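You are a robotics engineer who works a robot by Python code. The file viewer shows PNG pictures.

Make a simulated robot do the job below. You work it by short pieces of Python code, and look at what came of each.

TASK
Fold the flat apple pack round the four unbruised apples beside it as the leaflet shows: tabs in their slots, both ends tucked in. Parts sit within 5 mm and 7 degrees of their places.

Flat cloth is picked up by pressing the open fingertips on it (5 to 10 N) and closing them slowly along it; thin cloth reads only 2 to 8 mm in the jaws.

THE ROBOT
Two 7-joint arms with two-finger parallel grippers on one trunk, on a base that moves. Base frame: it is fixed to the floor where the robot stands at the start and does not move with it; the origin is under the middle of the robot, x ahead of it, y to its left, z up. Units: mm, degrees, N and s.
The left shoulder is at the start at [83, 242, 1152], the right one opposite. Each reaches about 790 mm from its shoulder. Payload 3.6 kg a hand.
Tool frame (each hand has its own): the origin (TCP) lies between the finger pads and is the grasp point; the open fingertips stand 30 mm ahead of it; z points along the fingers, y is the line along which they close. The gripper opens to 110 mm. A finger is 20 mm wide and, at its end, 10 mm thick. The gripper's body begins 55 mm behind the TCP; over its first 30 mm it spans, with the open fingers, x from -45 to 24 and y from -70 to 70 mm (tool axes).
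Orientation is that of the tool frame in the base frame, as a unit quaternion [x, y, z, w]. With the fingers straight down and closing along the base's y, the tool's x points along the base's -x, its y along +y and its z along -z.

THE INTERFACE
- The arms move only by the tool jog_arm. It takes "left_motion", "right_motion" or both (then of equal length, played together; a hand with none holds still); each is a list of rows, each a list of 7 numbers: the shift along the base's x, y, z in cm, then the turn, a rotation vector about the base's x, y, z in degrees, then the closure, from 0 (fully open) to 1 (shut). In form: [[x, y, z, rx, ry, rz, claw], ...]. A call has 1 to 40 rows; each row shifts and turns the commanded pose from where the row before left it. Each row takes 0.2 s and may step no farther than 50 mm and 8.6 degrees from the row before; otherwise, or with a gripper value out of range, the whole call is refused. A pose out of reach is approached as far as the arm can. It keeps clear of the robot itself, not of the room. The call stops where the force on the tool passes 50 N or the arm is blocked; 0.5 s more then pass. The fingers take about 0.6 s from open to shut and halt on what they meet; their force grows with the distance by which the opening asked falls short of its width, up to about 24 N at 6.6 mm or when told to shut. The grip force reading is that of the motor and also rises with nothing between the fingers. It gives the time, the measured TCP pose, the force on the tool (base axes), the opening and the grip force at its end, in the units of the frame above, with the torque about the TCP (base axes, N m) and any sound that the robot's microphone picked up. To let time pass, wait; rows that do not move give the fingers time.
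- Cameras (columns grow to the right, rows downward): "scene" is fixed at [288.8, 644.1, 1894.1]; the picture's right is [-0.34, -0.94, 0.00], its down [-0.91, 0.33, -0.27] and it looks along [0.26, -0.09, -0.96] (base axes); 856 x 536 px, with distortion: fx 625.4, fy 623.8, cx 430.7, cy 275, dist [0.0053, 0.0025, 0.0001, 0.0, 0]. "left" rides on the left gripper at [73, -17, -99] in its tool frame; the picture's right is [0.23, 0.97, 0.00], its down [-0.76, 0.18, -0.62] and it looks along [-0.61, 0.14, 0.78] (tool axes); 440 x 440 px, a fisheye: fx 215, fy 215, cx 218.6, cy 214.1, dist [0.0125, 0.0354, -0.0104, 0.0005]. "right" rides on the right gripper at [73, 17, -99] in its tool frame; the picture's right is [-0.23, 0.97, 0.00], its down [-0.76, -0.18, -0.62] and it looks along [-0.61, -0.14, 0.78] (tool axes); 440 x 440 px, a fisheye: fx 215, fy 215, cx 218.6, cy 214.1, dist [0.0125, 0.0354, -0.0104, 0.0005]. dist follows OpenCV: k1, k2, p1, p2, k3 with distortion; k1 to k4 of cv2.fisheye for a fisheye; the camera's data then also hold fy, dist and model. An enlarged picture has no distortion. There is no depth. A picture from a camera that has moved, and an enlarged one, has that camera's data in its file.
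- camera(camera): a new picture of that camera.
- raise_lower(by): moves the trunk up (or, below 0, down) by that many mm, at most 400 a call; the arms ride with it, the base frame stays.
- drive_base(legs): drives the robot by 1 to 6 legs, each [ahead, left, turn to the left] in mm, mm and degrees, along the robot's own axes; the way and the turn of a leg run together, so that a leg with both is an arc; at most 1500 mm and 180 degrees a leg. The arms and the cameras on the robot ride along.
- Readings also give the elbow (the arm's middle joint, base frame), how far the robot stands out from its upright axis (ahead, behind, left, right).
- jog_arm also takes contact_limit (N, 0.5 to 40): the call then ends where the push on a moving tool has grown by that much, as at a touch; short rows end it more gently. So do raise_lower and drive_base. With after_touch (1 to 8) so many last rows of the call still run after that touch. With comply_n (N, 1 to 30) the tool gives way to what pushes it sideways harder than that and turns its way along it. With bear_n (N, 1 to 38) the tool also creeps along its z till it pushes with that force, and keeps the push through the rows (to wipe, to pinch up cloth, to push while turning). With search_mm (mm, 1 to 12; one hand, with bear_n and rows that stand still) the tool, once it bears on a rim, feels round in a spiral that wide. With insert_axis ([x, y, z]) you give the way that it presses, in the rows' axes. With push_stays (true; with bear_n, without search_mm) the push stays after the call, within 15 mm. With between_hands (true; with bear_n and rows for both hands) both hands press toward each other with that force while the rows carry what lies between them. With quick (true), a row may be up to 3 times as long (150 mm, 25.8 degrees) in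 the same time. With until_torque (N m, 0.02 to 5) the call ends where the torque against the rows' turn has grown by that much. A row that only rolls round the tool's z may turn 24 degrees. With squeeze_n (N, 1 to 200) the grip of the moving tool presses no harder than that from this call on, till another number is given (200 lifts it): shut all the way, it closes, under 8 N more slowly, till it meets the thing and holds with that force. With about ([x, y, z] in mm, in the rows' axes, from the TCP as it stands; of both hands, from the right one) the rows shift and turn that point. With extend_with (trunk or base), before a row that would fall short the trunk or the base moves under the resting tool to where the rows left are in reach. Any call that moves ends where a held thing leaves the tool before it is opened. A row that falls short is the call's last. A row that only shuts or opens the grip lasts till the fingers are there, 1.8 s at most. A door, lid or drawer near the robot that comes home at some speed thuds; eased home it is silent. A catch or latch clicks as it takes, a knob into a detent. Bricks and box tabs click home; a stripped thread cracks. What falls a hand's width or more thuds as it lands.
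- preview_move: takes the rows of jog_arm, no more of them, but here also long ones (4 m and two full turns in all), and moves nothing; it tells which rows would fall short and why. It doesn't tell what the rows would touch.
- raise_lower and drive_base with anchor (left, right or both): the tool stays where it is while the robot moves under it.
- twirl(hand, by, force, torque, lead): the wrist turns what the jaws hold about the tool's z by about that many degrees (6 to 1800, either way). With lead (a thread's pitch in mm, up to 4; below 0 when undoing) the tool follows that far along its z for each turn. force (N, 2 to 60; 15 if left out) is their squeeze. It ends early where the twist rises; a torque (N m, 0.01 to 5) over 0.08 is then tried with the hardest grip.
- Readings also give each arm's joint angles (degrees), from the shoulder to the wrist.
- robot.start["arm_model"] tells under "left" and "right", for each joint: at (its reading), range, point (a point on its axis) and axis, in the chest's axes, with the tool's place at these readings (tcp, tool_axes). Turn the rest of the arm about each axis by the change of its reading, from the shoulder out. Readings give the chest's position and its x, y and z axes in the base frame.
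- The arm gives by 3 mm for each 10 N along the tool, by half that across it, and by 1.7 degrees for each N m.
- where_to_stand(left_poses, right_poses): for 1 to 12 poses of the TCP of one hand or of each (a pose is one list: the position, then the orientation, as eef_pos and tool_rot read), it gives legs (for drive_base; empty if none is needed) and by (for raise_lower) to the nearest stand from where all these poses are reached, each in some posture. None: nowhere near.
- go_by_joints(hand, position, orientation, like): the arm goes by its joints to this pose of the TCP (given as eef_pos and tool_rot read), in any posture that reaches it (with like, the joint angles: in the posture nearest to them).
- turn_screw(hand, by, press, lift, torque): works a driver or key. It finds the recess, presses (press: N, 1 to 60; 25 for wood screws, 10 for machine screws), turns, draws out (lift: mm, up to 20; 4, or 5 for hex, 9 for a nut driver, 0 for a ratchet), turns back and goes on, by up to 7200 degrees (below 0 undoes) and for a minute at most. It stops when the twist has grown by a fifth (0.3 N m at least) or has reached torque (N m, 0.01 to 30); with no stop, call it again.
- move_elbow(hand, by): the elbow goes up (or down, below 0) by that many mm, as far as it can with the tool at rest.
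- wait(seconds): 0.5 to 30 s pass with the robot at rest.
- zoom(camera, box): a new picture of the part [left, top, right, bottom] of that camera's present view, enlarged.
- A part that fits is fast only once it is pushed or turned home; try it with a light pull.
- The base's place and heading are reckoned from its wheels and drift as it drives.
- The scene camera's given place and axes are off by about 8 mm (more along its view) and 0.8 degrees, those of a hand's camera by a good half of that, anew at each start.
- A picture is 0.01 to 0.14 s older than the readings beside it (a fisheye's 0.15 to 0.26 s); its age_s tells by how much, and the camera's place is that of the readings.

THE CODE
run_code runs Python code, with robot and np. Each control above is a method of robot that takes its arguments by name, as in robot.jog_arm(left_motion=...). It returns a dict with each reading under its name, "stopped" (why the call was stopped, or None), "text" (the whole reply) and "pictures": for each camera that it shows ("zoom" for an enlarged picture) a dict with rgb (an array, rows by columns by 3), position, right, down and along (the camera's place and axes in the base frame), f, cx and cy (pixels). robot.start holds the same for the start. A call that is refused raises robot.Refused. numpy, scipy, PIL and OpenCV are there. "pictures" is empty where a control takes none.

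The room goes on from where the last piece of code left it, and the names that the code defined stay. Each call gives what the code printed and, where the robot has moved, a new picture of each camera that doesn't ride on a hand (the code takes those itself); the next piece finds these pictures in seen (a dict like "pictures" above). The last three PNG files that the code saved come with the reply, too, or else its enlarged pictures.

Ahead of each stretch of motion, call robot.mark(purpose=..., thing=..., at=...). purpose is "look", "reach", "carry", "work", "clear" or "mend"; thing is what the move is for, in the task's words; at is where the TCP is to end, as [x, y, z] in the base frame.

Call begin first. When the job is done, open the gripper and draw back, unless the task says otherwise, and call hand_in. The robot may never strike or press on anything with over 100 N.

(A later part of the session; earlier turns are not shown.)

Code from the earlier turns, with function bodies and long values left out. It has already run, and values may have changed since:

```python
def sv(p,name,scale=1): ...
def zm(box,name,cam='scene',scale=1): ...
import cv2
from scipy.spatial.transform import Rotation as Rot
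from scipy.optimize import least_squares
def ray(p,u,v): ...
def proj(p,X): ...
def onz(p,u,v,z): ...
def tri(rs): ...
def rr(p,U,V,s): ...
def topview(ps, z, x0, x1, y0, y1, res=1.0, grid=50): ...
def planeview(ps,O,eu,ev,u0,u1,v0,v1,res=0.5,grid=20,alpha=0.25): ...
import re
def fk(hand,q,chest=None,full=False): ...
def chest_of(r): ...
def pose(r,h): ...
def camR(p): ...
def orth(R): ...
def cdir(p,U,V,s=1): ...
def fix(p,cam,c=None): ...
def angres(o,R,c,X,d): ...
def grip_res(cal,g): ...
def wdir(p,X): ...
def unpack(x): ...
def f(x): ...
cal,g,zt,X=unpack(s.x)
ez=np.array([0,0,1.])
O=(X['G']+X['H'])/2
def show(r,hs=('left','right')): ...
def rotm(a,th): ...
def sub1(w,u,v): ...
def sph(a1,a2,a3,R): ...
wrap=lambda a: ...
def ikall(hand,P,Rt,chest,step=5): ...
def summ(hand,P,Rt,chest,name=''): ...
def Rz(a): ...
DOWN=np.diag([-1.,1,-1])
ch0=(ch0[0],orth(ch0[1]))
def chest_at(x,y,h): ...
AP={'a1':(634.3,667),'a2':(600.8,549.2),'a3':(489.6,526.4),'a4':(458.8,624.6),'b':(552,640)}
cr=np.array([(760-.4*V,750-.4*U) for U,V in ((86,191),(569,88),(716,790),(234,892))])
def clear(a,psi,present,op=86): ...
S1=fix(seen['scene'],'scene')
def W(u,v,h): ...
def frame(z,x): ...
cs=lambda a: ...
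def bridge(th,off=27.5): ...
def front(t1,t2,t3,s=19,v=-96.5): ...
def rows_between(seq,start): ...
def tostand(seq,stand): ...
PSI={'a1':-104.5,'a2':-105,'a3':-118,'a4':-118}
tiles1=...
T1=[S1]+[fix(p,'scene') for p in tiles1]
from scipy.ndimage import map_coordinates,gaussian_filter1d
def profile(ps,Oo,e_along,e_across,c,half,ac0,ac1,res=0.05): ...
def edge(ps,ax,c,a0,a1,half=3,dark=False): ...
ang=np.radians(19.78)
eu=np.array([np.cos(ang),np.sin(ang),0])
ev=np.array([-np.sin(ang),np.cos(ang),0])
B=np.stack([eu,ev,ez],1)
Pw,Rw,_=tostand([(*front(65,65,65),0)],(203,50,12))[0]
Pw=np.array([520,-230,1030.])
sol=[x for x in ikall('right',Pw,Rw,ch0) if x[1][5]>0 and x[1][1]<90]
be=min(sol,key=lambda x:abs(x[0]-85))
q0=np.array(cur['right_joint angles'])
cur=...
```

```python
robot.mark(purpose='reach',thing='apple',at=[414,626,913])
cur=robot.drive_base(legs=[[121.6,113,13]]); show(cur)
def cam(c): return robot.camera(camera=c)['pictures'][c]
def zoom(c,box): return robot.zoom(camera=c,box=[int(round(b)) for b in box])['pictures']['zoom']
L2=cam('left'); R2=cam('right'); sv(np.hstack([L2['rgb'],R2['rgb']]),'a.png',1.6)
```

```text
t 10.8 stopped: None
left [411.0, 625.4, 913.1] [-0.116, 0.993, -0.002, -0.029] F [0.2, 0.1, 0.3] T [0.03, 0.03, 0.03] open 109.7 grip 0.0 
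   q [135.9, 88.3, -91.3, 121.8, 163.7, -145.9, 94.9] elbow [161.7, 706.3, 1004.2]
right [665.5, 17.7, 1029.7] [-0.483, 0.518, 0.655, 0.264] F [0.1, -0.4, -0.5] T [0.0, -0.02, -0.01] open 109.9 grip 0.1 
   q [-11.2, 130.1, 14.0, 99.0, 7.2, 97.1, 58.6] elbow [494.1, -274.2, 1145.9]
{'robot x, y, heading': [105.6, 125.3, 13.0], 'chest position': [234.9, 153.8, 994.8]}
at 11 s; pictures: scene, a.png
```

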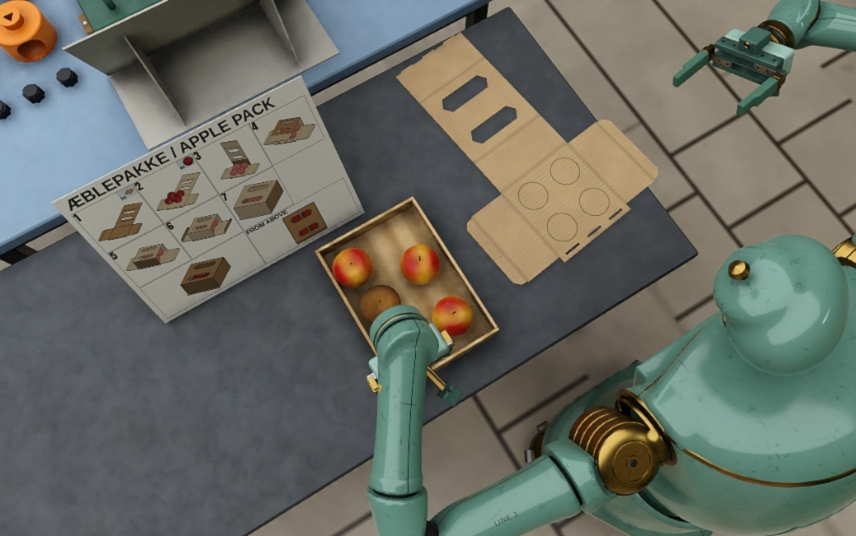

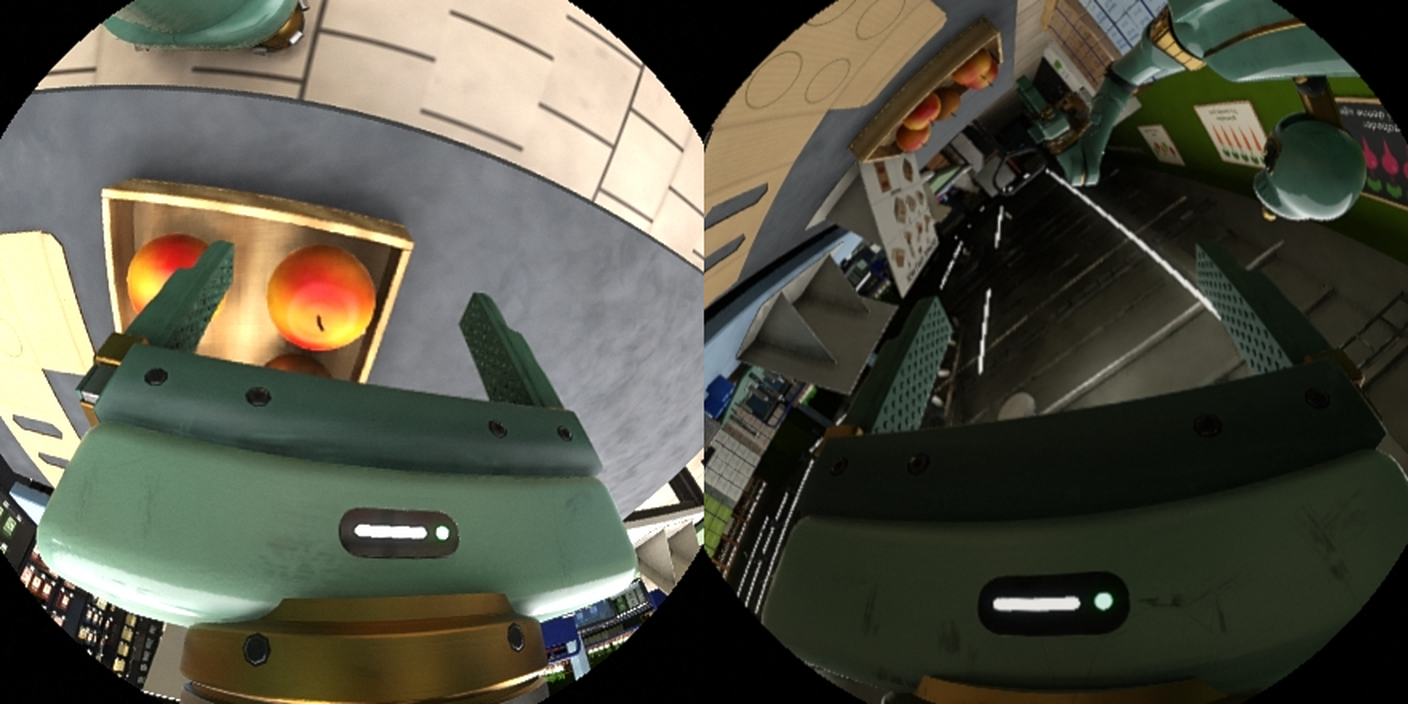

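```python
from scipy.spatial.transform import Slerp
CLAW={'left':0.0,'right':0.0}
def cl(op): return float(np.clip(1-op/110,0,1))
def densify(h,wps,blend=25):
    P0,R0_=pose(cur,h); pts=[(P0,R0_,CLAW[h])]+[(np.array(P,float),R,c) for P,R,c in wps]
    return pts
def plan(h,wps,mm=40,deg=8,blend=0.0,n=None,ease=True):
    pts=densify(h,wps)
    Ls=[max(np.linalg.norm(b[0]-a[0])/mm,np.degrees(Rot.from_matrix(b[1]@a[1].T).magnitude())/deg,1e-3) for a,b in zip(pts,pts[1:])]
    S=np.concatenate([[0],np.cumsum(Ls)]); tot=S[-1]
    if n is None: n=int(np.ceil(tot+(1 if ease and tot>1.5 else 0)))
    w=np.ones(n)
    if ease and n>=3: w[0]=w[-1]=0.5
    s=np.minimum(np.cumsum(w)/w.sum()*tot,tot)
    PP=np.array([p[0] for p in pts]); f=lambda s:np.stack([np.interp(s,S,PP[:,k]) for k in range(3)],1)
    P=f(s)
    if blend>0:
        b=np.minimum(blend,np.minimum(s,tot-s)); P=np.mean([f(s+b*k) for k in np.linspace(-1,1,7)],0)
    Rs=Slerp(S,Rot.from_matrix([p[1] for p in pts]))(s).as_matrix(); C=np.interp(s,S,[p[2] for p in pts])
    return list(zip(P,Rs,C))
LOG=[]
def run(left=None,right=None,quiet=False,check=True,**kw):
    global cur
    m={}
    for h,sq in (('left',left),('right',right)):
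        if sq is not None: m[h+'_motion']=rows_between(sq,pose(cur,h))
    n=len(next(iter(m.values())))
    for i in range(0,n,40):
        part={k:v[i:i+40] for k,v in m.items()}
        if check:
            t=robot.preview_move(**part)['text']
            if 'short' in t: print('PREVIEW:',t); raise RuntimeError('not moved')
        cur=robot.jog_arm(**part,**kw); LOG.append(cur)
        for k,v in part.items(): CLAW[k[:-7]]=v[-1][6]
        if cur['stopped']: break
    if not quiet or cur['stopped']: show(cur,[k[:-7] for k in m])
    return cur
def hold(h,c,n=1):
    P,R=pose(cur,h); return [(P,R,c)]*n
def draw(p,curves,name=None,scale=2,col=(0,255,255)):
    im=cv2.resize(p['rgb'],None,fx=scale,fy=scale,interpolation=cv2.INTER_CUBIC)
    for c in curves:
        uv=(proj(p,c)+.5)*scale-.5
        if len(uv)==1: cv2.drawMarker(im,tuple(np.round(uv[0]).astype(int)),col,cv2.MARKER_CROSS,10,1)
        else: cv2.polylines(im,[np.round(np.clip(uv,-1e4,1e4)*16).astype(np.int32)],False,col,1,cv2.LINE_AA,4)
    if name: sv(im,name)
    return im
def poly(pts,close=True,n=10):
    pts=[np.array(p,float) for p in pts]; pts=pts+pts[:1] if close else pts
    return np.concatenate([np.linspace(a,b,n) for a,b in zip(pts,pts[1:])])
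def circ(c,r): return np.array([np.array(c,float)+[r*np.cos(t),r*np.sin(t),0] for t in np.linspace(0,2*np.pi,60)])
Ra=Rz(PSI['a4'])@DOWN
robot.mark(purpose='reach',thing='apple',at=[*AP['a4'],838])
run(left=plan('left',[([*AP['a4'],895],Ra,cl(83))]))
print(cur['pictures'].keys())
L3=cam('left'); Z3=zoom('left',[90,40,350,270])
cv=[circ([*AP[a],816],37) for a in AP]+[np.array([X['st4']]),poly([[*c,817] for c in cr])]
draw(fix(Z3,'left'),cv,'a.png'); draw(fix(L2,'left'),cv,'b.png');
```

```text
t 15.5 stopped: None
left [458.4, 624.8, 895.3] [0.857, 0.516, -0.001, -0.001] F [0.0, 0.7, 0.5] T [0.02, -0.02, 0.0] open 83.9 grip 0.1 
   q [121.2, 82.8, -81.3, 117.5, 149.4, -133.9, -45.3] elbow [191.5, 708.8, 1006.2]
{"left joints allow a turn about the tool's z of": [130.0, -220.0], 'robot x, y, heading': [105.4, 125.1, 13.0], 'chest position': [235.0, 154.0, 994.9]}
dict_keys([])
at 16 s; pictures: scene, a.png, b.png
```

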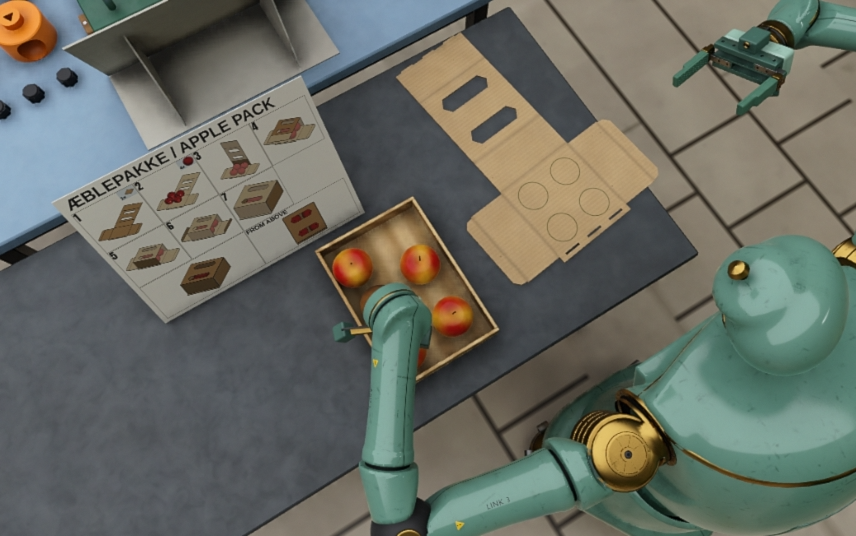

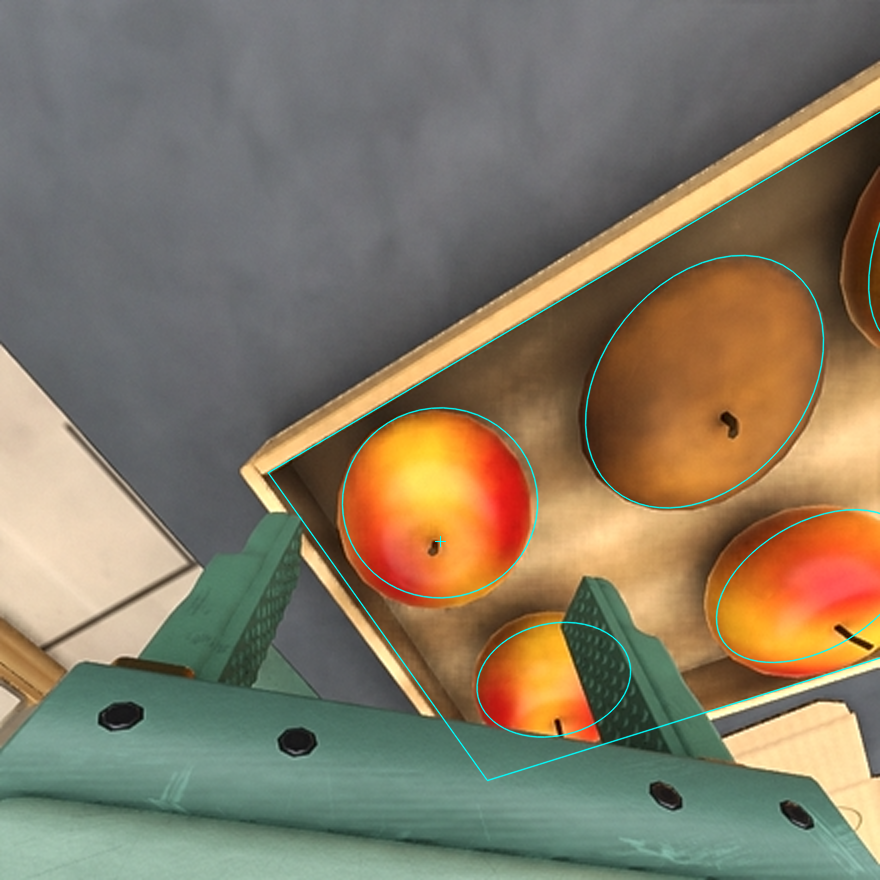

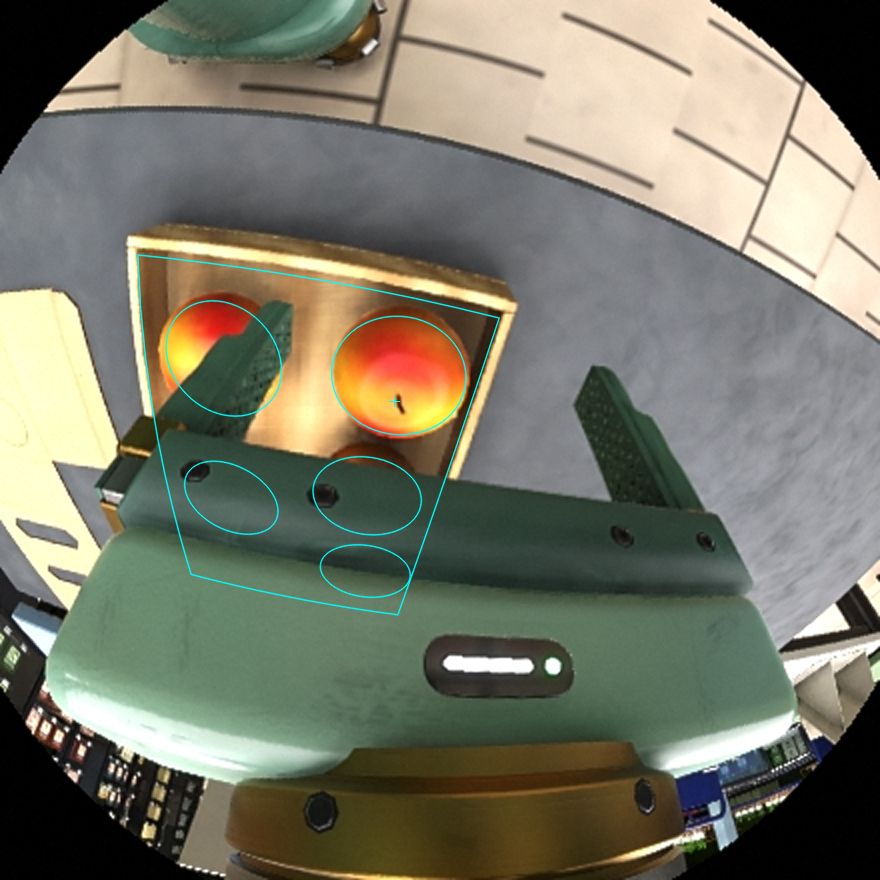

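```python
z3=fix(Z3,'left'); l2=fix(L2,'left')
print(tri([rr(z3,435,543,2),rr(l2,399,397,2)]),X['st4'])
print(tri([rr(z3,241,470,2),rr(l2,517,305,2)]),X['c2'])
def oz(p,U,V,s,z): return onz(p,(U+.5)/s-.5,(V+.5)/s-.5,z)
print(oz(z3,725,416,2,838.5),AP['b'],oz(z3,838,629,2,838.5),AP['a2'],oz(z3,558,721,2,838.5),AP['a3'])
print(oz(l2,127,237,2,817),X['c1'])
sv(planeview([fix(L3,'left'),z3],[0,0,817],[1,0,0],[0,1,0],380,540,560,720,0.2,10),'a.png')
```

```text
(array([456.29, 624.8 , 838.99]), [1.0316038814796629, 1.0316038814795205]) [458.89 624.11 838.46]
(array([393.62, 660.5 , 817.14]), [1.05971863493843, 1.0597186349383467]) [396.74 659.32 818.69]
[550.59 640.06 838.5 ] (552, 640) [599.7  546.95 838.5 ] (600.8, 549.2) [487.92 524.42 838.5 ] (489.6, 526.4)
[436.37 455.2  817.  ] [440.83 455.97 815.3 ]
at 16 s; pictures: a.png
```

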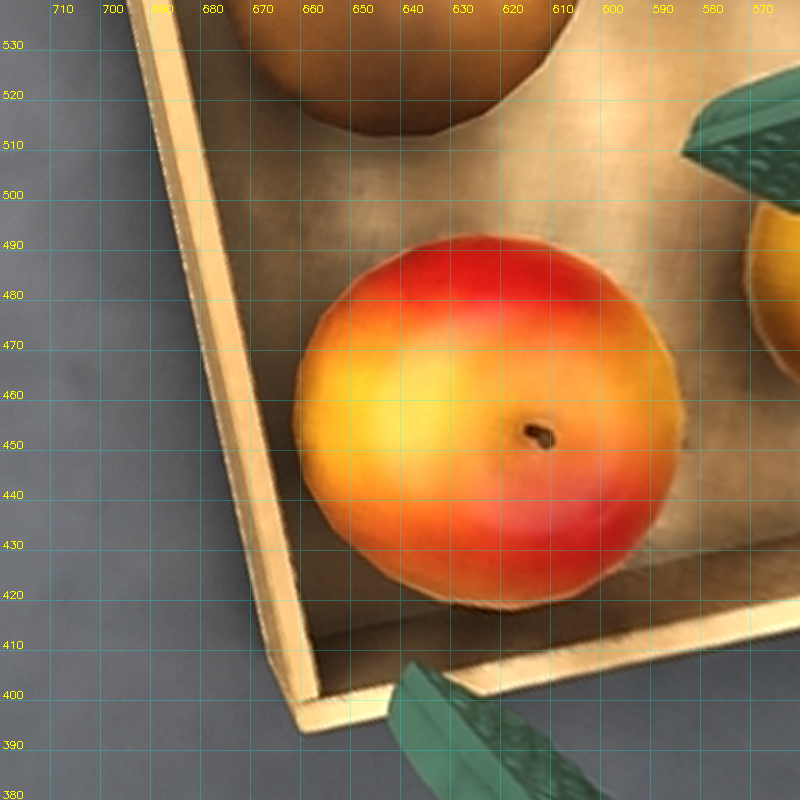

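```python
OFF=np.array([-2.0,-1.0,0])
Ra=Rz(-119)@DOWN
run(left=plan('left',[([456.5,623.4,837],Ra,cl(83))],mm=20),contact_limit=5)
if not cur['stopped']:
    run(left=hold('left',1.0),squeeze_n=12,check=False)
L4=cam('left'); sv(L4,'a.png',2)
```

```text
t 18.4 stopped: None
left [456.8, 622.9, 835.0] [0.861, 0.509, 0.0, 0.002] F [0.0, 0.3, 0.8] T [0.0, 0.03, 0.01] open 83.9 grip 0.2 
   q [112.0, 85.3, -82.9, 120.7, 134.2, -118.6, -56.3] elbow [181.1, 707.2, 990.2]
{"left joints allow a turn about the tool's z of": [110.0, -230.0], 'robot x, y, heading': [105.4, 125.1, 13.0], 'chest position': [234.9, 154.1, 994.9]}
t 19.6 stopped: None
left [456.8, 623.0, 834.9] [0.863, 0.504, 0.002, -0.001] F [0.1, 0.0, 1.6] T [0.0, -0.05, 0.04] open 71.4 grip 10.5 
   q [111.9, 85.4, -82.8, 121.0, 133.8, -118.6, -56.7] elbow [181.7, 705.4, 991.7]
{'left_mean force': [0.19, 0.11, 0.33], 'right_mean force': [-0.02, -0.2, -0.12], "left joints allow a turn about the tool's z of": [110.0, -230.0], 'robot x, y, heading': [105.4, 125.1, 13.0], 'chest position': [234.9, 153.9, 995.0]}
at 20 s; pictures: scene, a.png
```

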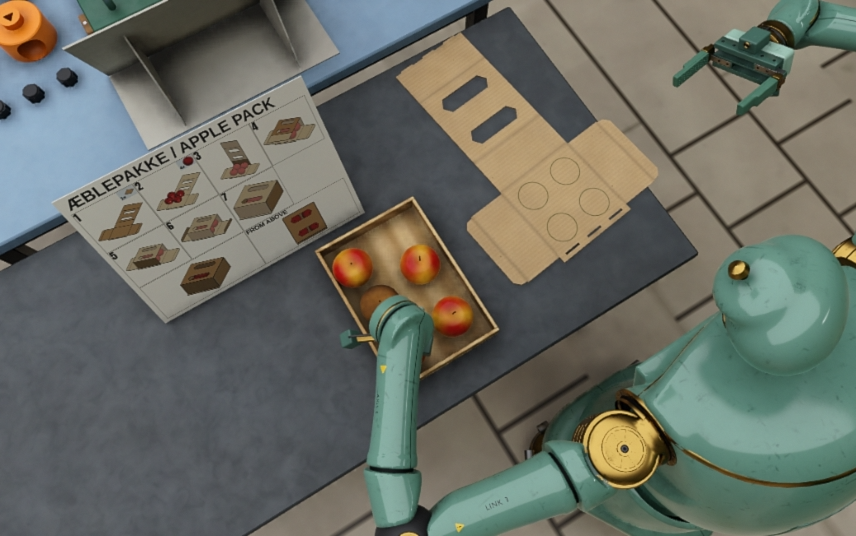

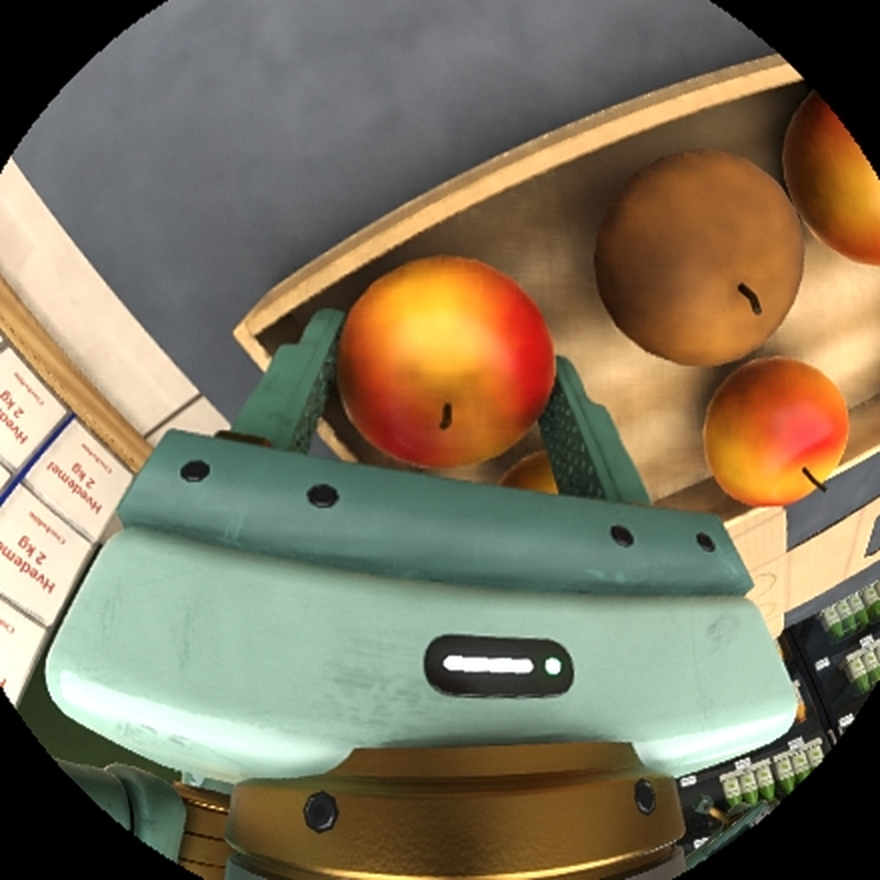

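```python
def packcurves(Oo=None,Bb=None,strip=True):
    Oo=O+OFF if Oo is None else Oo; Bb=B if Bb is None else Bb
    w=lambda pts,close=True:poly([Oo+Bb@np.array([u,v,0.]) for u,v in pts],close)
    cv=[circ(Oo+Bb@np.array([a,b,0.]),29) for a in(-42,42) for b in(-42,42)]
    for s in(1,-1): cv.append(w([(-97.4,0),(-97.4,s*86.5),(-83.3,s*86.5),(-83.3,s*164.2),(-81.3,s*164.2),(-79,s*177.5),(-67,s*187.6),(67,s*187.6),(79,s*177.5),(81.3,s*164.2),(83.3,s*164.2),(83.3,s*86.5)]+([(417.2,s*86.3),(417.2,0)] if strip else []),False))
    for v in(-56,0,56): cv.append(w([(-84.4,v-16.8),(-84.4,v+16.8),(-89,v+16.8),(-89,v-16.8)]))
    if strip:
        for a,b in((189.1,224.7),(280.6,316.2)): cv.append(w([(a,-45.6),((a+b)/2,-57.4),(b,-45.6),(b,45.6),((a+b)/2,57.4),(a,45.6)]))
    return cv
P,_=pose(cur,'left'); Rp=Rz(-115)@DOWN; tg=W(42,-42,0)+OFF
robot.mark(purpose='carry',thing='apple',at=[tg[0],tg[1],832])
run(left=plan('left',[([P[0],P[1],915],Ra,1),([tg[0]-50,tg[1]+90,905],Rp,1),([tg[0],tg[1],850],Rp,1)],mm=42,blend=0.7))
L5=cam('left'); Z5=zoom('left',[90,20,350,270]); draw(fix(Z5,'left'),packcurves(),'a.png'); draw(fix(L5,'left'),packcurves(),'b.png');
```

```text
t 23.0 stopped: None
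left [694.9, 213.9, 850.7] [0.842, 0.54, -0.002, 0.001] F [0.3, 0.6, -2.1] T [-0.04, 0.0, 0.0] open 71.4 grip 10.6 
   q [116.5, -0.3, -86.7, 67.9, 132.3, -116.1, -20.5] elbow [507.0, 433.6, 1016.7]
{"left joints allow a turn about the tool's z of": [180.0, -220.0], 'robot x, y, heading': [105.4, 125.1, 13.0], 'chest position': [235.4, 154.0, 994.5]}
at 23 s; pictures: scene, a.png, b.png
```

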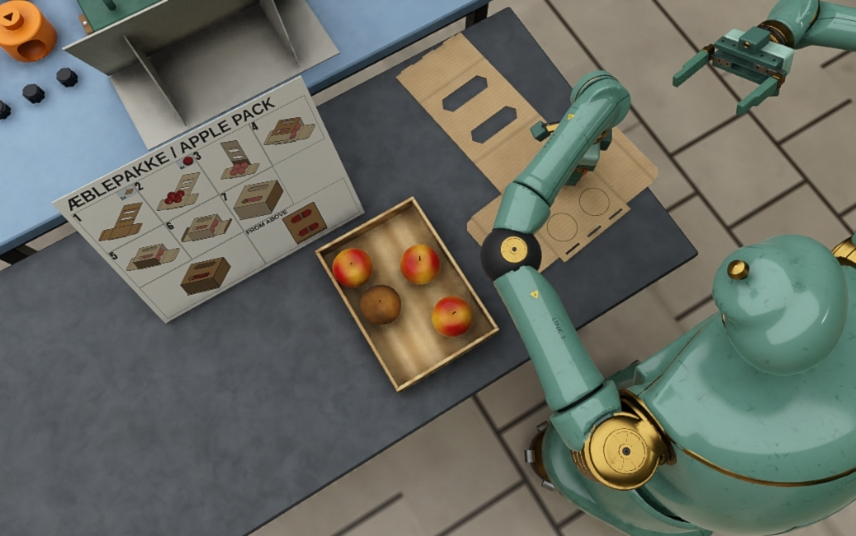

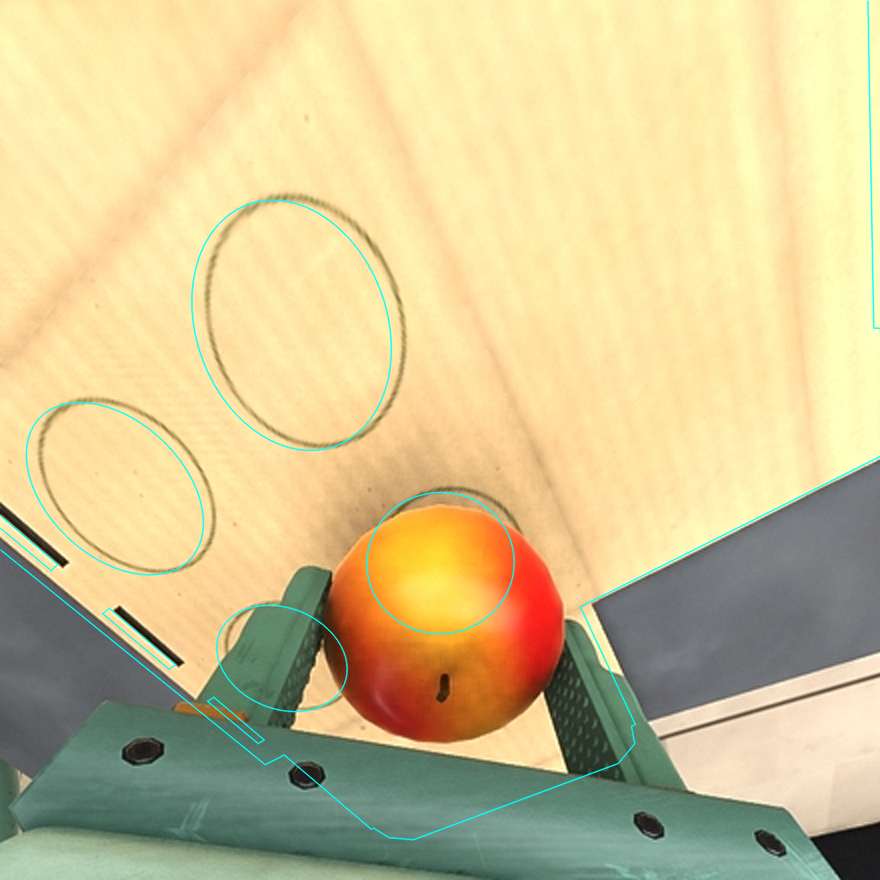

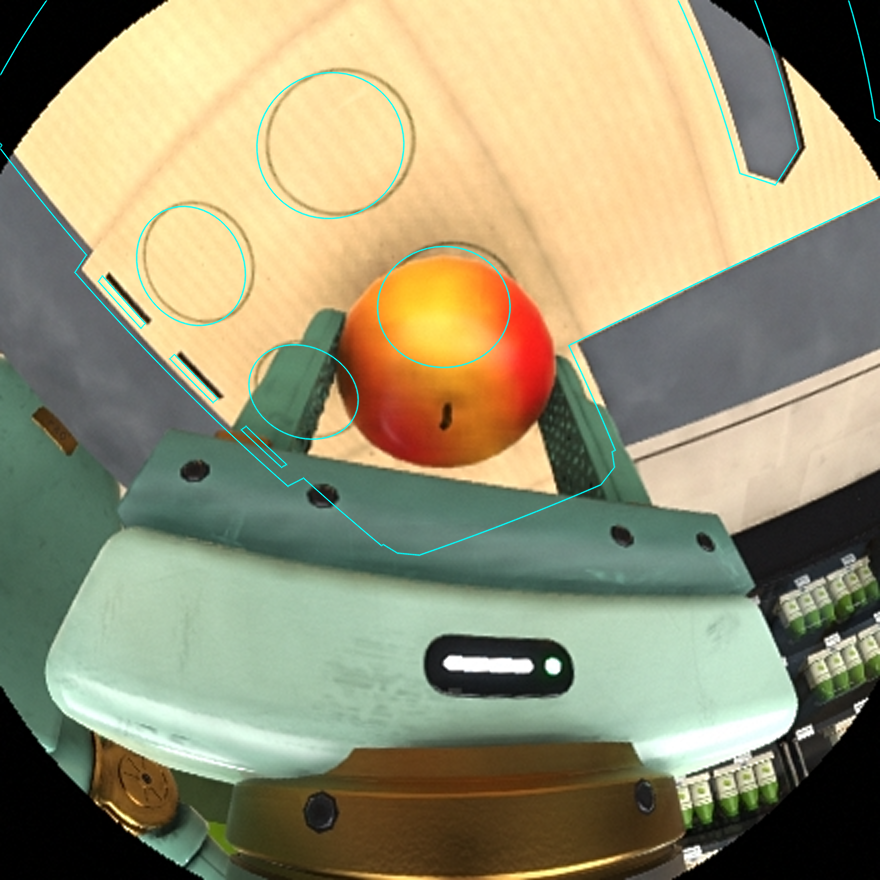

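```python
def model_pts(strip=True,flaps=True,circles=True):
    pts=[] # (u,v,nu,nv,kind) normal points out of the board
    if circles:
      for a in(-42,42):
        for b in(-42,42):
            for t in np.arange(0,360,10): c=cs(t); pts.append((a+29*c[0],b+29*c[1],c[0],c[1],0))
    def seg(p,q,n,st=5):
        p=np.array(p,float);q=np.array(q,float);L=np.linalg.norm(q-p)
        for s in np.arange(3,L-2.9,st): pts.append((*(p+(q-p)*s/L),*n,1))
    seg((-97.4,-86),(-97.4,86),(-1,0))
    for s in(1,-1):
        seg((-97.4,s*86.4),(-83.3,s*86.4),(0,s),2)
        if flaps: seg((-83.3,s*87),(-83.3,s*164),(-1,0)); seg((83.3,s*87),(83.3,s*164),(1,0)); seg((-67,s*187.6),(67,s*187.6),(0,s))
        if strip: seg((87,s*86.3),(417,s*86.3),(0,s))
    if strip:
        for a,b in((189.1,224.7),(280.6,316.2)): seg((a,-45),(a,45),(1,0)); seg((b,-45),(b,45),(-1,0))
    return np.array(pts)
def find_edges(p,Xw,Nw,kind,rng,thr=8):
    ts=np.linspace(-rng,rng,int(rng*20)+1); img=p['rgb'].astype(float); h,w=img.shape[:2]; out=[]
    for i,(x,n,k) in enumerate(zip(Xw,Nw,kind)):
        d=x-p['position']; ca=d@p['along']/np.linalg.norm(d)
        if ca<0.47: continue
        uv=proj(p,x+ts[:,None]*n)
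        if uv.min()<2 or uv[:,0].max()>w-3 or uv[:,1].max()>h-3: continue
        c=np.stack([map_coordinates(img[...,j],uv[:,::-1].T,order=1) for j in range(3)],1)
        if not(c[0,0]>=c[0,1]-2 and c[0,1]>c[0,2]+12 and c[0,2]>0.42*c[0,0]): continue
        e=c[-1]
        if e[1]>e[0]+12 and e[1]>e[2]+3: continue
        ppm=np.linalg.norm(uv[-1]-uv[0])/(2*rng); sg=max(1,0.7/ppm/0.1)
        if k==0:
            if not(e[0]>=e[1]-2 and e[1]>e[2]+12 and e[2]>0.42*e[0]): continue
            y=gaussian_filter1d(c[:,1],sg); y=np.linspace(y[0],y[-1],len(y))-y; ok=y.max()>thr
        else:
            y=-np.gradient(gaussian_filter1d(c[:,1],sg)); ok=c[0,1]-c[:,1].min()>40
        j=y.argmax()
        if ok and 2<j<len(ts)-3: out.append((i,ray(p,*uv[j])))
    return out
def fitpack(ps,x0,mp=None,zsd=3,verbose=True):
    mp=model_pts() if mp is None else mp; x=np.array(x0,float)
    for rng in (6,3,1.5):
        Q=Rz(x[3]); Xw=x[:3]+mp[:,:2]@Q[:,:2].T; Nw=mp[:,2:4]@Q[:,:2].T
        ob=[e for p in ps for e in find_edges(p,Xw,Nw,mp[:,4],rng)]
        I=np.array([e[0] for e in ob]); o=np.array([e[1][0] for e in ob]); d=np.array([e[1][1] for e in ob])
        def f(x):
            Q=Rz(x[3]); H=(o+d*((x[2]-o[:,2])/d[:,2])[:,None]-x[:3])@Q
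            return np.append(((H[:,:2]-mp[I,:2])*mp[I,2:4]).sum(1),(x[2]-x0[2])/zsd)
        s=least_squares(f,x,loss='cauchy',f_scale=rng/5); x=s.x
    if verbose: print('pack',x,'n',len(I),'med res',np.median(np.abs(s.fun)).round(2))
    return x
PK=fitpack([fix(L5,'left'),fix(Z5,'left')],[*O,19.78]); print(O)
fitpack([fix(R2,'right')],[*O,19.78]); fitpack([fix(L2,'left')],[*O,19.78]); fitpack([fix(seen['scene'],'scene')],[*O,19.78],zsd=.01)
P,R=pose(cur,'left'); s=oz(fix(Z5,'left'),444,677,2,P[2]+4); print('stem in tool',R.T@(s-P),s-P)
```

```text
pack [647.85 238.93 780.04  19.84] n 320 med res 0.19
[645.41 239.74 780.63]
pack [621.37 300.09 785.18  19.61] n 21 med res 0.0
pack [640.35 241.02 784.48  19.72] n 120 med res 0.0
pack [646.36 240.25 780.63  19.75] n 275 med res 0.0
stem in tool [ 1.99  2.16 -4.01] [2.8  0.92 4.  ]
at 23 s; pictures: none, as the robot has not moved
```

```python
z5=fix(Z5,'left')
ds=np.array([rr(z5,U,V,2)[1] for U,V in ((325,620),(566,622),(445,504),(447,742))])
def cone(ds):
    n=np.linalg.lstsq(ds,np.ones(len(ds)),rcond=None)[0]; c=1/np.linalg.norm(n); return n*c,np.arccos(c)
n,a=cone(ds); 
for r in (35,36,37): c=z5['position']+n*r/np.sin(a); print(r,R.T@(c-P))
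w=cur['left_opening']/2
fing=lambda P,R,w:[poly([P+R@np.array(q) for q in ((9.6,s*w,-30),(9.6,s*w,30),(-9.6,s*w,30),(-9.6,s*w,-30))],False) for s in (1,-1)]
Zc=fix(zoom('left',[130,100,320,260]),'left')
draw(Zc,fing(P,R,w)+[circ(P+[0,0,-20],36.5),np.array([P+[0,0,4]])],'a.png');
```

```text
35 [ 4.34  2.27 18.44]
36 [ 2.4   2.81 21.96]
37 [ 0.46  3.34 25.48]
at 23 s; pictures: a.png
```

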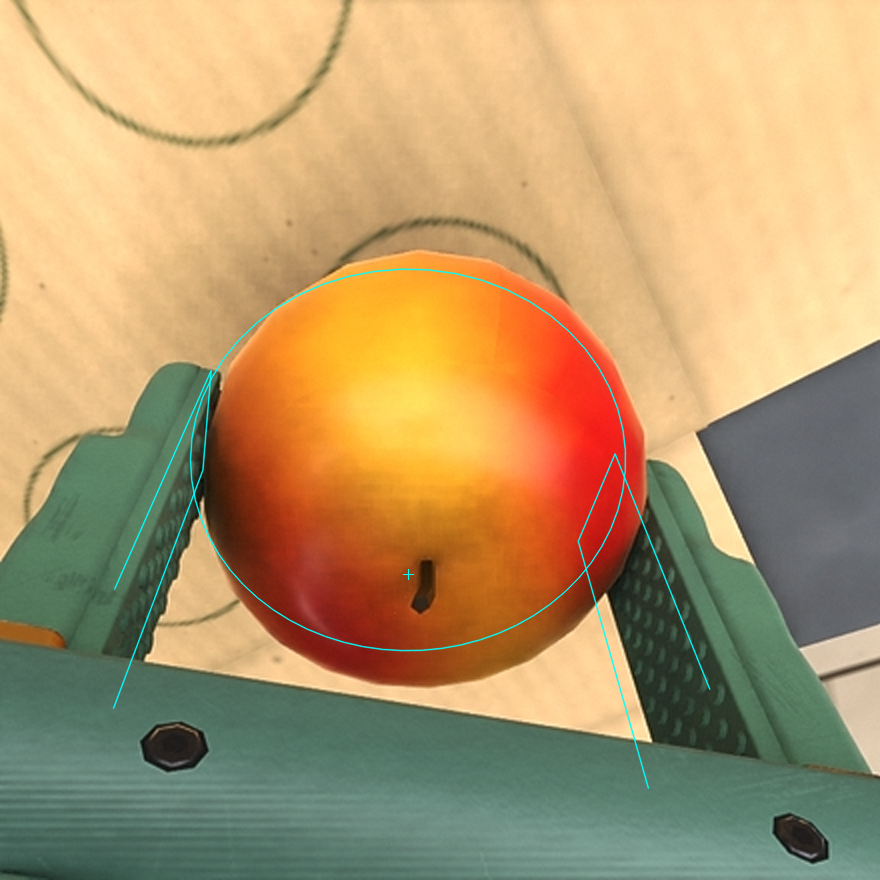

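```python
def setpack(x):
    global O,eu,ev,B,OFF
    O=np.array(x[:3]); B=Rz(x[3]); eu,ev=B[:,0],B[:,1]; OFF=np.zeros(3)
OS=O.copy(); setpack(PK)
tg=W(42,-42,0)-Rp@np.array([2,2.5,0])
run(left=plan('left',[([tg[0],tg[1],838],Rp,1),([tg[0],tg[1],828],Rp,1)],mm=4,ease=False),contact_limit=2.5)
L6=cam('left'); sv(L6,'a.png',2)
```

```text
t 24.9 stopped: stopped in row 6 (left hand): the force on the tool changed by as much as was asked; the commanded pose now lies on the row's line, as far along as the tool got
left [700.4, 212.2, 833.0] [0.844, 0.536, 0.001, -0.001] F [-0.4, 0.0, -1.0] T [-0.02, -0.01, 0.03] open 71.4 grip 10.4 
   q [114.2, -1.3, -86.9, 66.2, 129.2, -115.0, -22.6] elbow [508.6, 430.2, 1002.7]
{"left joints allow a turn about the tool's z of": [170.0, -220.0], 'robot x, y, heading': [105.4, 125.1, 13.0], 'chest position': [235.4, 153.9, 994.5], 'stopped in row 6 (left hand)': "the force on the tool changed by as much as was asked; the commanded pose now lies on the row's line, as far along as the tool got"}
at 25 s; pictures: scene, a.png
```

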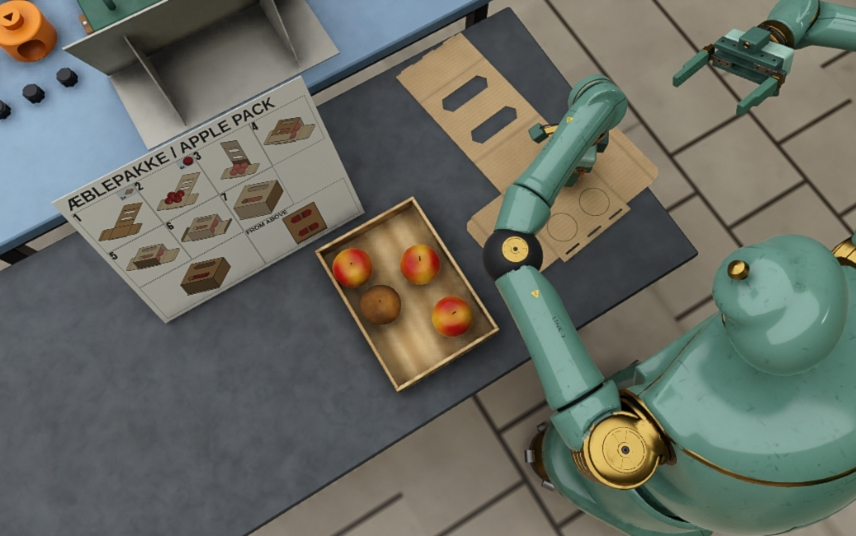

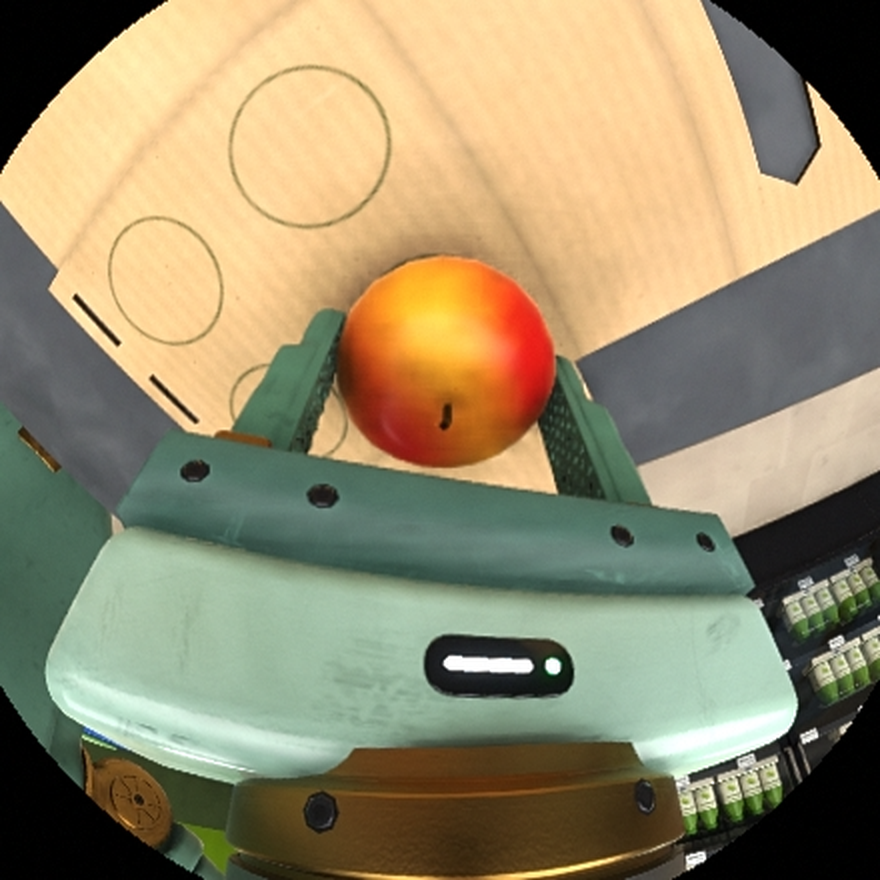

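```python
CMD={'left':(np.array([700.8,212.4,833.0]),Rp.copy()),'right':pose(cur,'right')}
def densify(h,wps): return [(*CMD[h],CLAW[h])]+[(np.array(P,float),R,c) for P,R,c in wps]
def hold(h,c,n=1): return [(*CMD[h],c)]*n
def run(left=None,right=None,quiet=False,check=True,**kw):
    global cur
    sq={h:s for h,s in (('left',left),('right',right)) if s is not None}
    n=len(next(iter(sq.values())))
    if check:
        k=int(np.ceil(n/40)); t=robot.preview_move(**{h+'_motion':rows_between(s[(n-1)%k::k],CMD[h]) for h,s in sq.items()})['text']
        if 'short' in t: print('PREVIEW:',t); raise RuntimeError('not moved')
    for i in range(0,n,40):
        part={h+'_motion':rows_between(s[i:i+40],CMD[h]) for h,s in sq.items()}
        cur=robot.jog_arm(**part,**kw); LOG.append(cur)
        for h,s in sq.items():
            s=s[i:i+40]
            if cur['stopped']:
                m=re.search(r'row (\d+)',cur['stopped']); k=int(m.group(1)) if m else len(s)
                pts=[CMD[h]]+[(a,b) for a,b,_ in s[:k]]; Pm,Rm=pose(cur,h); best=None
                for (a,Ra_),(b,Rb_) in zip(pts,pts[1:]):
                    t=np.clip((Pm-a)@(b-a)/max((b-a)@(b-a),1e-9),0,1); q=a+t*(b-a); e=np.linalg.norm(q-Pm)
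                    if best is None or e<=best[0]: best=(e,q,Slerp([0,1],Rot.from_matrix([Ra_,Rb_]))(t).as_matrix())
                CMD[h]=best[1:]; CLAW[h]=s[k-1][2]
            else: CMD[h]=(np.array(s[-1][0],float),s[-1][1]); CLAW[h]=s[-1][2]
        if cur['stopped']: break
    if not quiet or cur['stopped']: brief(list(sq))
    return cur
def U(P): return B.T@(np.array(P)-O)
def brief(hs=('left','right')):
    print('t',cur['time_s'],'stopped:',cur['stopped'])
    for h in hs:
        P,R=pose(cur,h)
        print(' ',h,P,'pack',U(P),'err',B.T@(P-CMD[h][0]),B.T@np.degrees(Rot.from_matrix(R@CMD[h][1].T).as_rotvec()),'\n     F',B.T@cur.get(h+'_mean force',cur[h+'_ft_force']),'T',B.T@cur[h+'_wrist_torque'],'open',cur[h+'_opening'],'grip',cur[h+'_gripper_force'],'q',np.round(cur[h+'_joint angles']).astype(int).tolist())
    ex=[l for l in cur['text'].split('\n') if not re.match(r'(left|right)[_ ](eef|tool|ft|wrist|open|grip|joint|elbow|mean)|time_s|trunk tr|robot x|stands out|chest|stopped',l)]
    if ex: print('  ',ex)
def chain(h,first,wps,**kw):
    sv_=CMD[h],CLAW[h]; CMD[h]=first[-1][:2]; CLAW[h]=first[-1][2]
    try: return first+plan(h,wps,**kw)
    finally: CMD[h],CLAW[h]=sv_
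P=CMD['left'][0]-1.8*eu
robot.mark(purpose='clear',thing='apple',at=[P[0],P[1],890])
run(left=[(P,Rp,1),(P,Rp,cl(84))],check=False)
AO=np.array([-1.2,-1.2]); a=np.array(AP['a3'])+AO; Ra=Rz(PSI['a3'])@DOWN
robot.mark(purpose='reach',thing='apple',at=[*a,836])
run(left=plan('left',[([P[0],P[1],898],Rp,cl(84)),([a[0]+10,a[1]-15,903],Ra,cl(84)),([*a,885],Ra,cl(84))],mm=42,blend=0.6))
Z7=fix(zoom('left',[90,40,350,270]),'left')
draw(Z7,[circ([*a,816],37),np.array([[*a,838.7]]),poly([[*(c+AO),817] for c in cr])],'a.png');
def applecheck(name='b.png'):
    p=fix(zoom('scene',[480,130,660,270]),'scene'); Bs=Rz(19.78)
    draw(p,[circ(OS+Bs@[a,b,33],37) for a in(-42,42) for b in(-42,42)]+[np.array([OS+Bs@[a,b,56]]) for a in(-42,42) for b in(-42,42)],name,1.3); return p
applecheck();
```

```text
t 25.5 stopped: None
  left [698.7 212.2 832.3] pack [ 38.76 -42.4   52.26] err [-0.24  0.52 -0.7 ] [ 0.14 -0.09 -0.16] 
     F [-0.36 -0.4   0.2 ] T [ 0.01 -0.03  0.01] open 83.6 grip 0.1 q [114, -1, -87, 67, 129, -115, -22]
t 28.3 stopped: None
  left [487.8 527.8 885. ] pack [-52.54 326.04 104.96] err [0.32 2.65 0.  ] [-0.36  0.05  0.1 ] 
     F [ 0.55 -0.84  0.7 ] T [-0.05 -0.   -0.01] open 83.6 grip 0.0 q [122, 70, -83, 125, 146, -126, -31]
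at 28 s; pictures: scene, a.png, b.png
```

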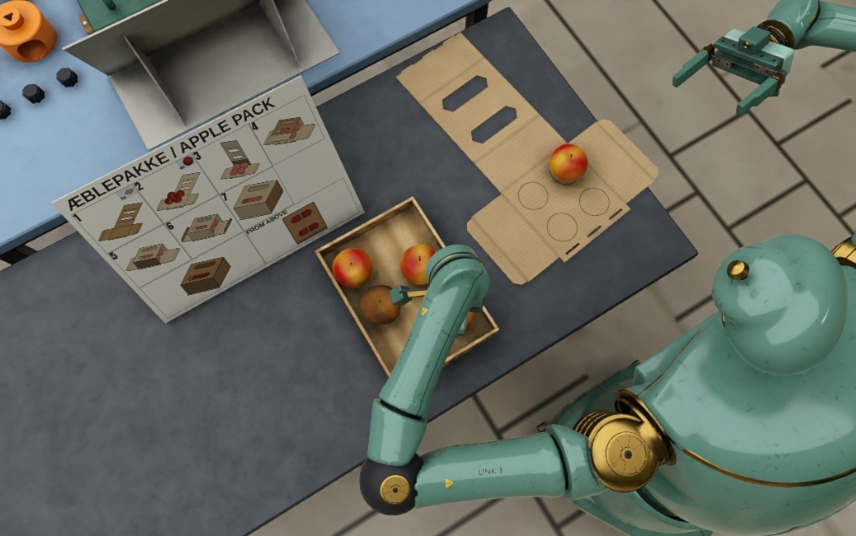

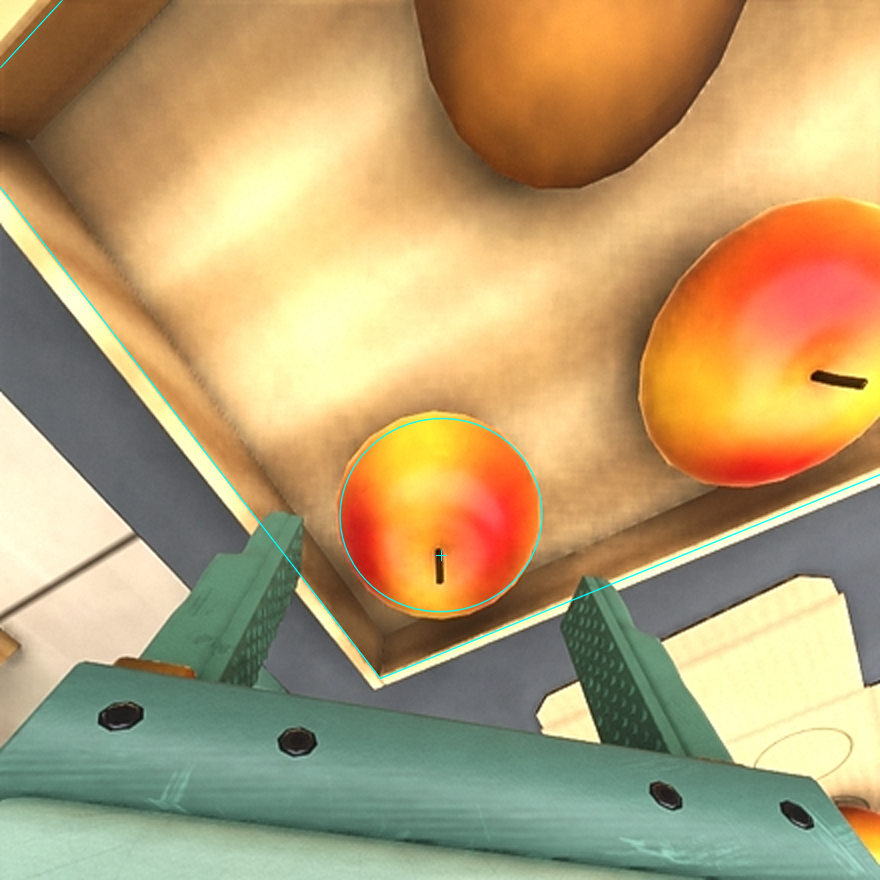

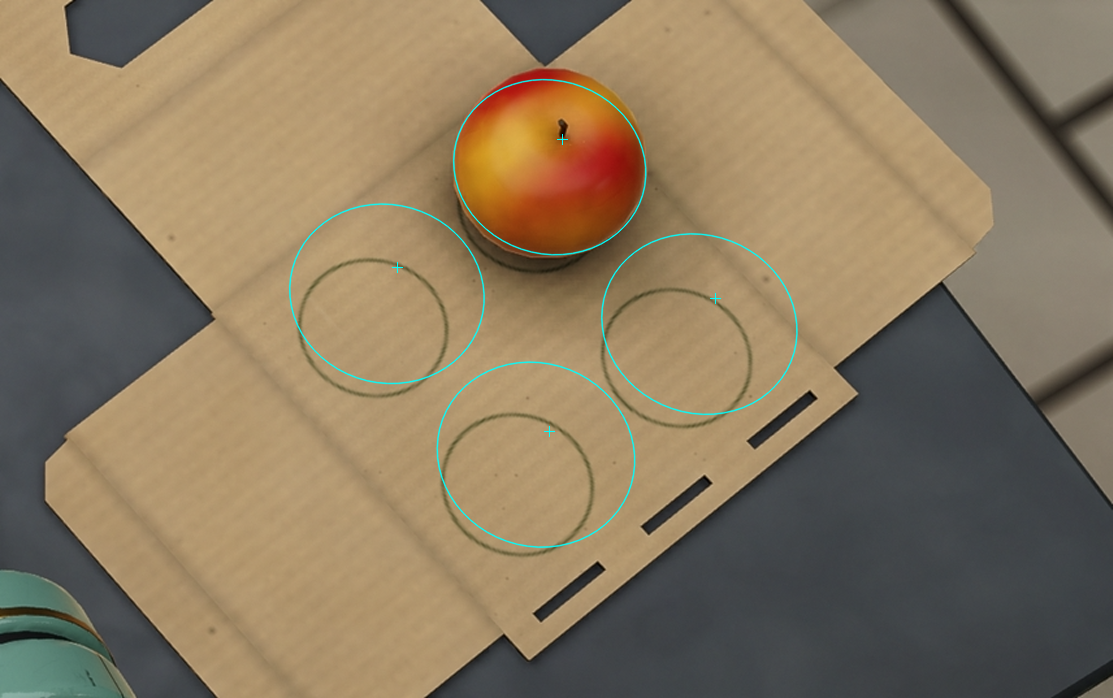

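```python
def pick(a,Ra,z=836,op=84):
    run(left=plan('left',[([*a,z],Ra,cl(op))],mm=20),contact_limit=5)
    assert not cur['stopped']
    run(left=hold('left',1.0),squeeze_n=12,check=False)
    assert 66<cur['left_opening']<78
def carry(c,psi=-115,ztop=915,zend=852,zmid=908):
    global Rp
    P,Ra=CMD['left']; Rp=Rz(psi)@DOWN; tg=W(*c,0)-Rp@np.array([0,2.5,0]); d=P-tg; d[2]=0; d/=np.linalg.norm(d)
    robot.mark(purpose='carry',thing='apple',at=[tg[0],tg[1],833])
    run(left=plan('left',[([P[0],P[1],ztop],Ra,1),([tg[0]+8*d[0],tg[1]+8*d[1],zmid],Rp,1),([tg[0],tg[1],zend],Rp,1)],mm=42,blend=0.7))
    l=fix(cam('left'),'left'); z=fix(zoom('left',[90,20,350,270]),'left'); pk=fitpack([l,z],PK)
    zc=fix(zoom('left',[130,100,320,260]),'left'); P,R=pose(cur,'left')
    draw(zc,[circ(P+R@[0,2.5,20],36.5),np.array([P+R@[0,2.5,-3.5]])]+packcurves(pk[:3],Rz(pk[3]),False),'a.png',1.5)
    return pk,zc
pick(a-1.5*ev[:2],Ra)
pk,zc=carry((-42,-42),zmid=890)
```

```text
t 30.6 stopped: None
  left [488.9 526.  837. ] pack [-52.12 323.97  56.96] err [0.74 2.08 1.  ] [-0.11 -0.02  0.16] 
     F [-0.96  0.88 -0.9 ] T [-0.03 -0.01 -0.02] open 83.6 grip 0.0 q [113, 71, -83, 127, 135, -118, -35]
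t 31.9 stopped: None
  left [489.2 525.8 836.9] pack [-51.9  323.68  56.86] err [0.96 1.79 0.9 ] [-0.13  0.09  0.16] 
     F [0.15 0.23 0.03] T [-0.01 -0.01 -0.02] open 72.4 grip 11.2 q [113, 71, -83, 127, 135, -118, -35]
t 34.9 stopped: None
  left [620.5 188.9 851.7] pack [-42.71 -37.78  71.66] err [ 1.07  2.45 -0.3 ] [ 0.03 -0.11 -0.16] 
     F [-0.99 -0.39 -1.  ] T [-0.03 -0.02  0.01] open 72.4 grip 10.3 q [119, 3, -89, 88, 134, -112, -7]
pack [647.5  239.47 777.91  19.76] n 256 med res 0.1
at 35 s; pictures: scene, a.png
```

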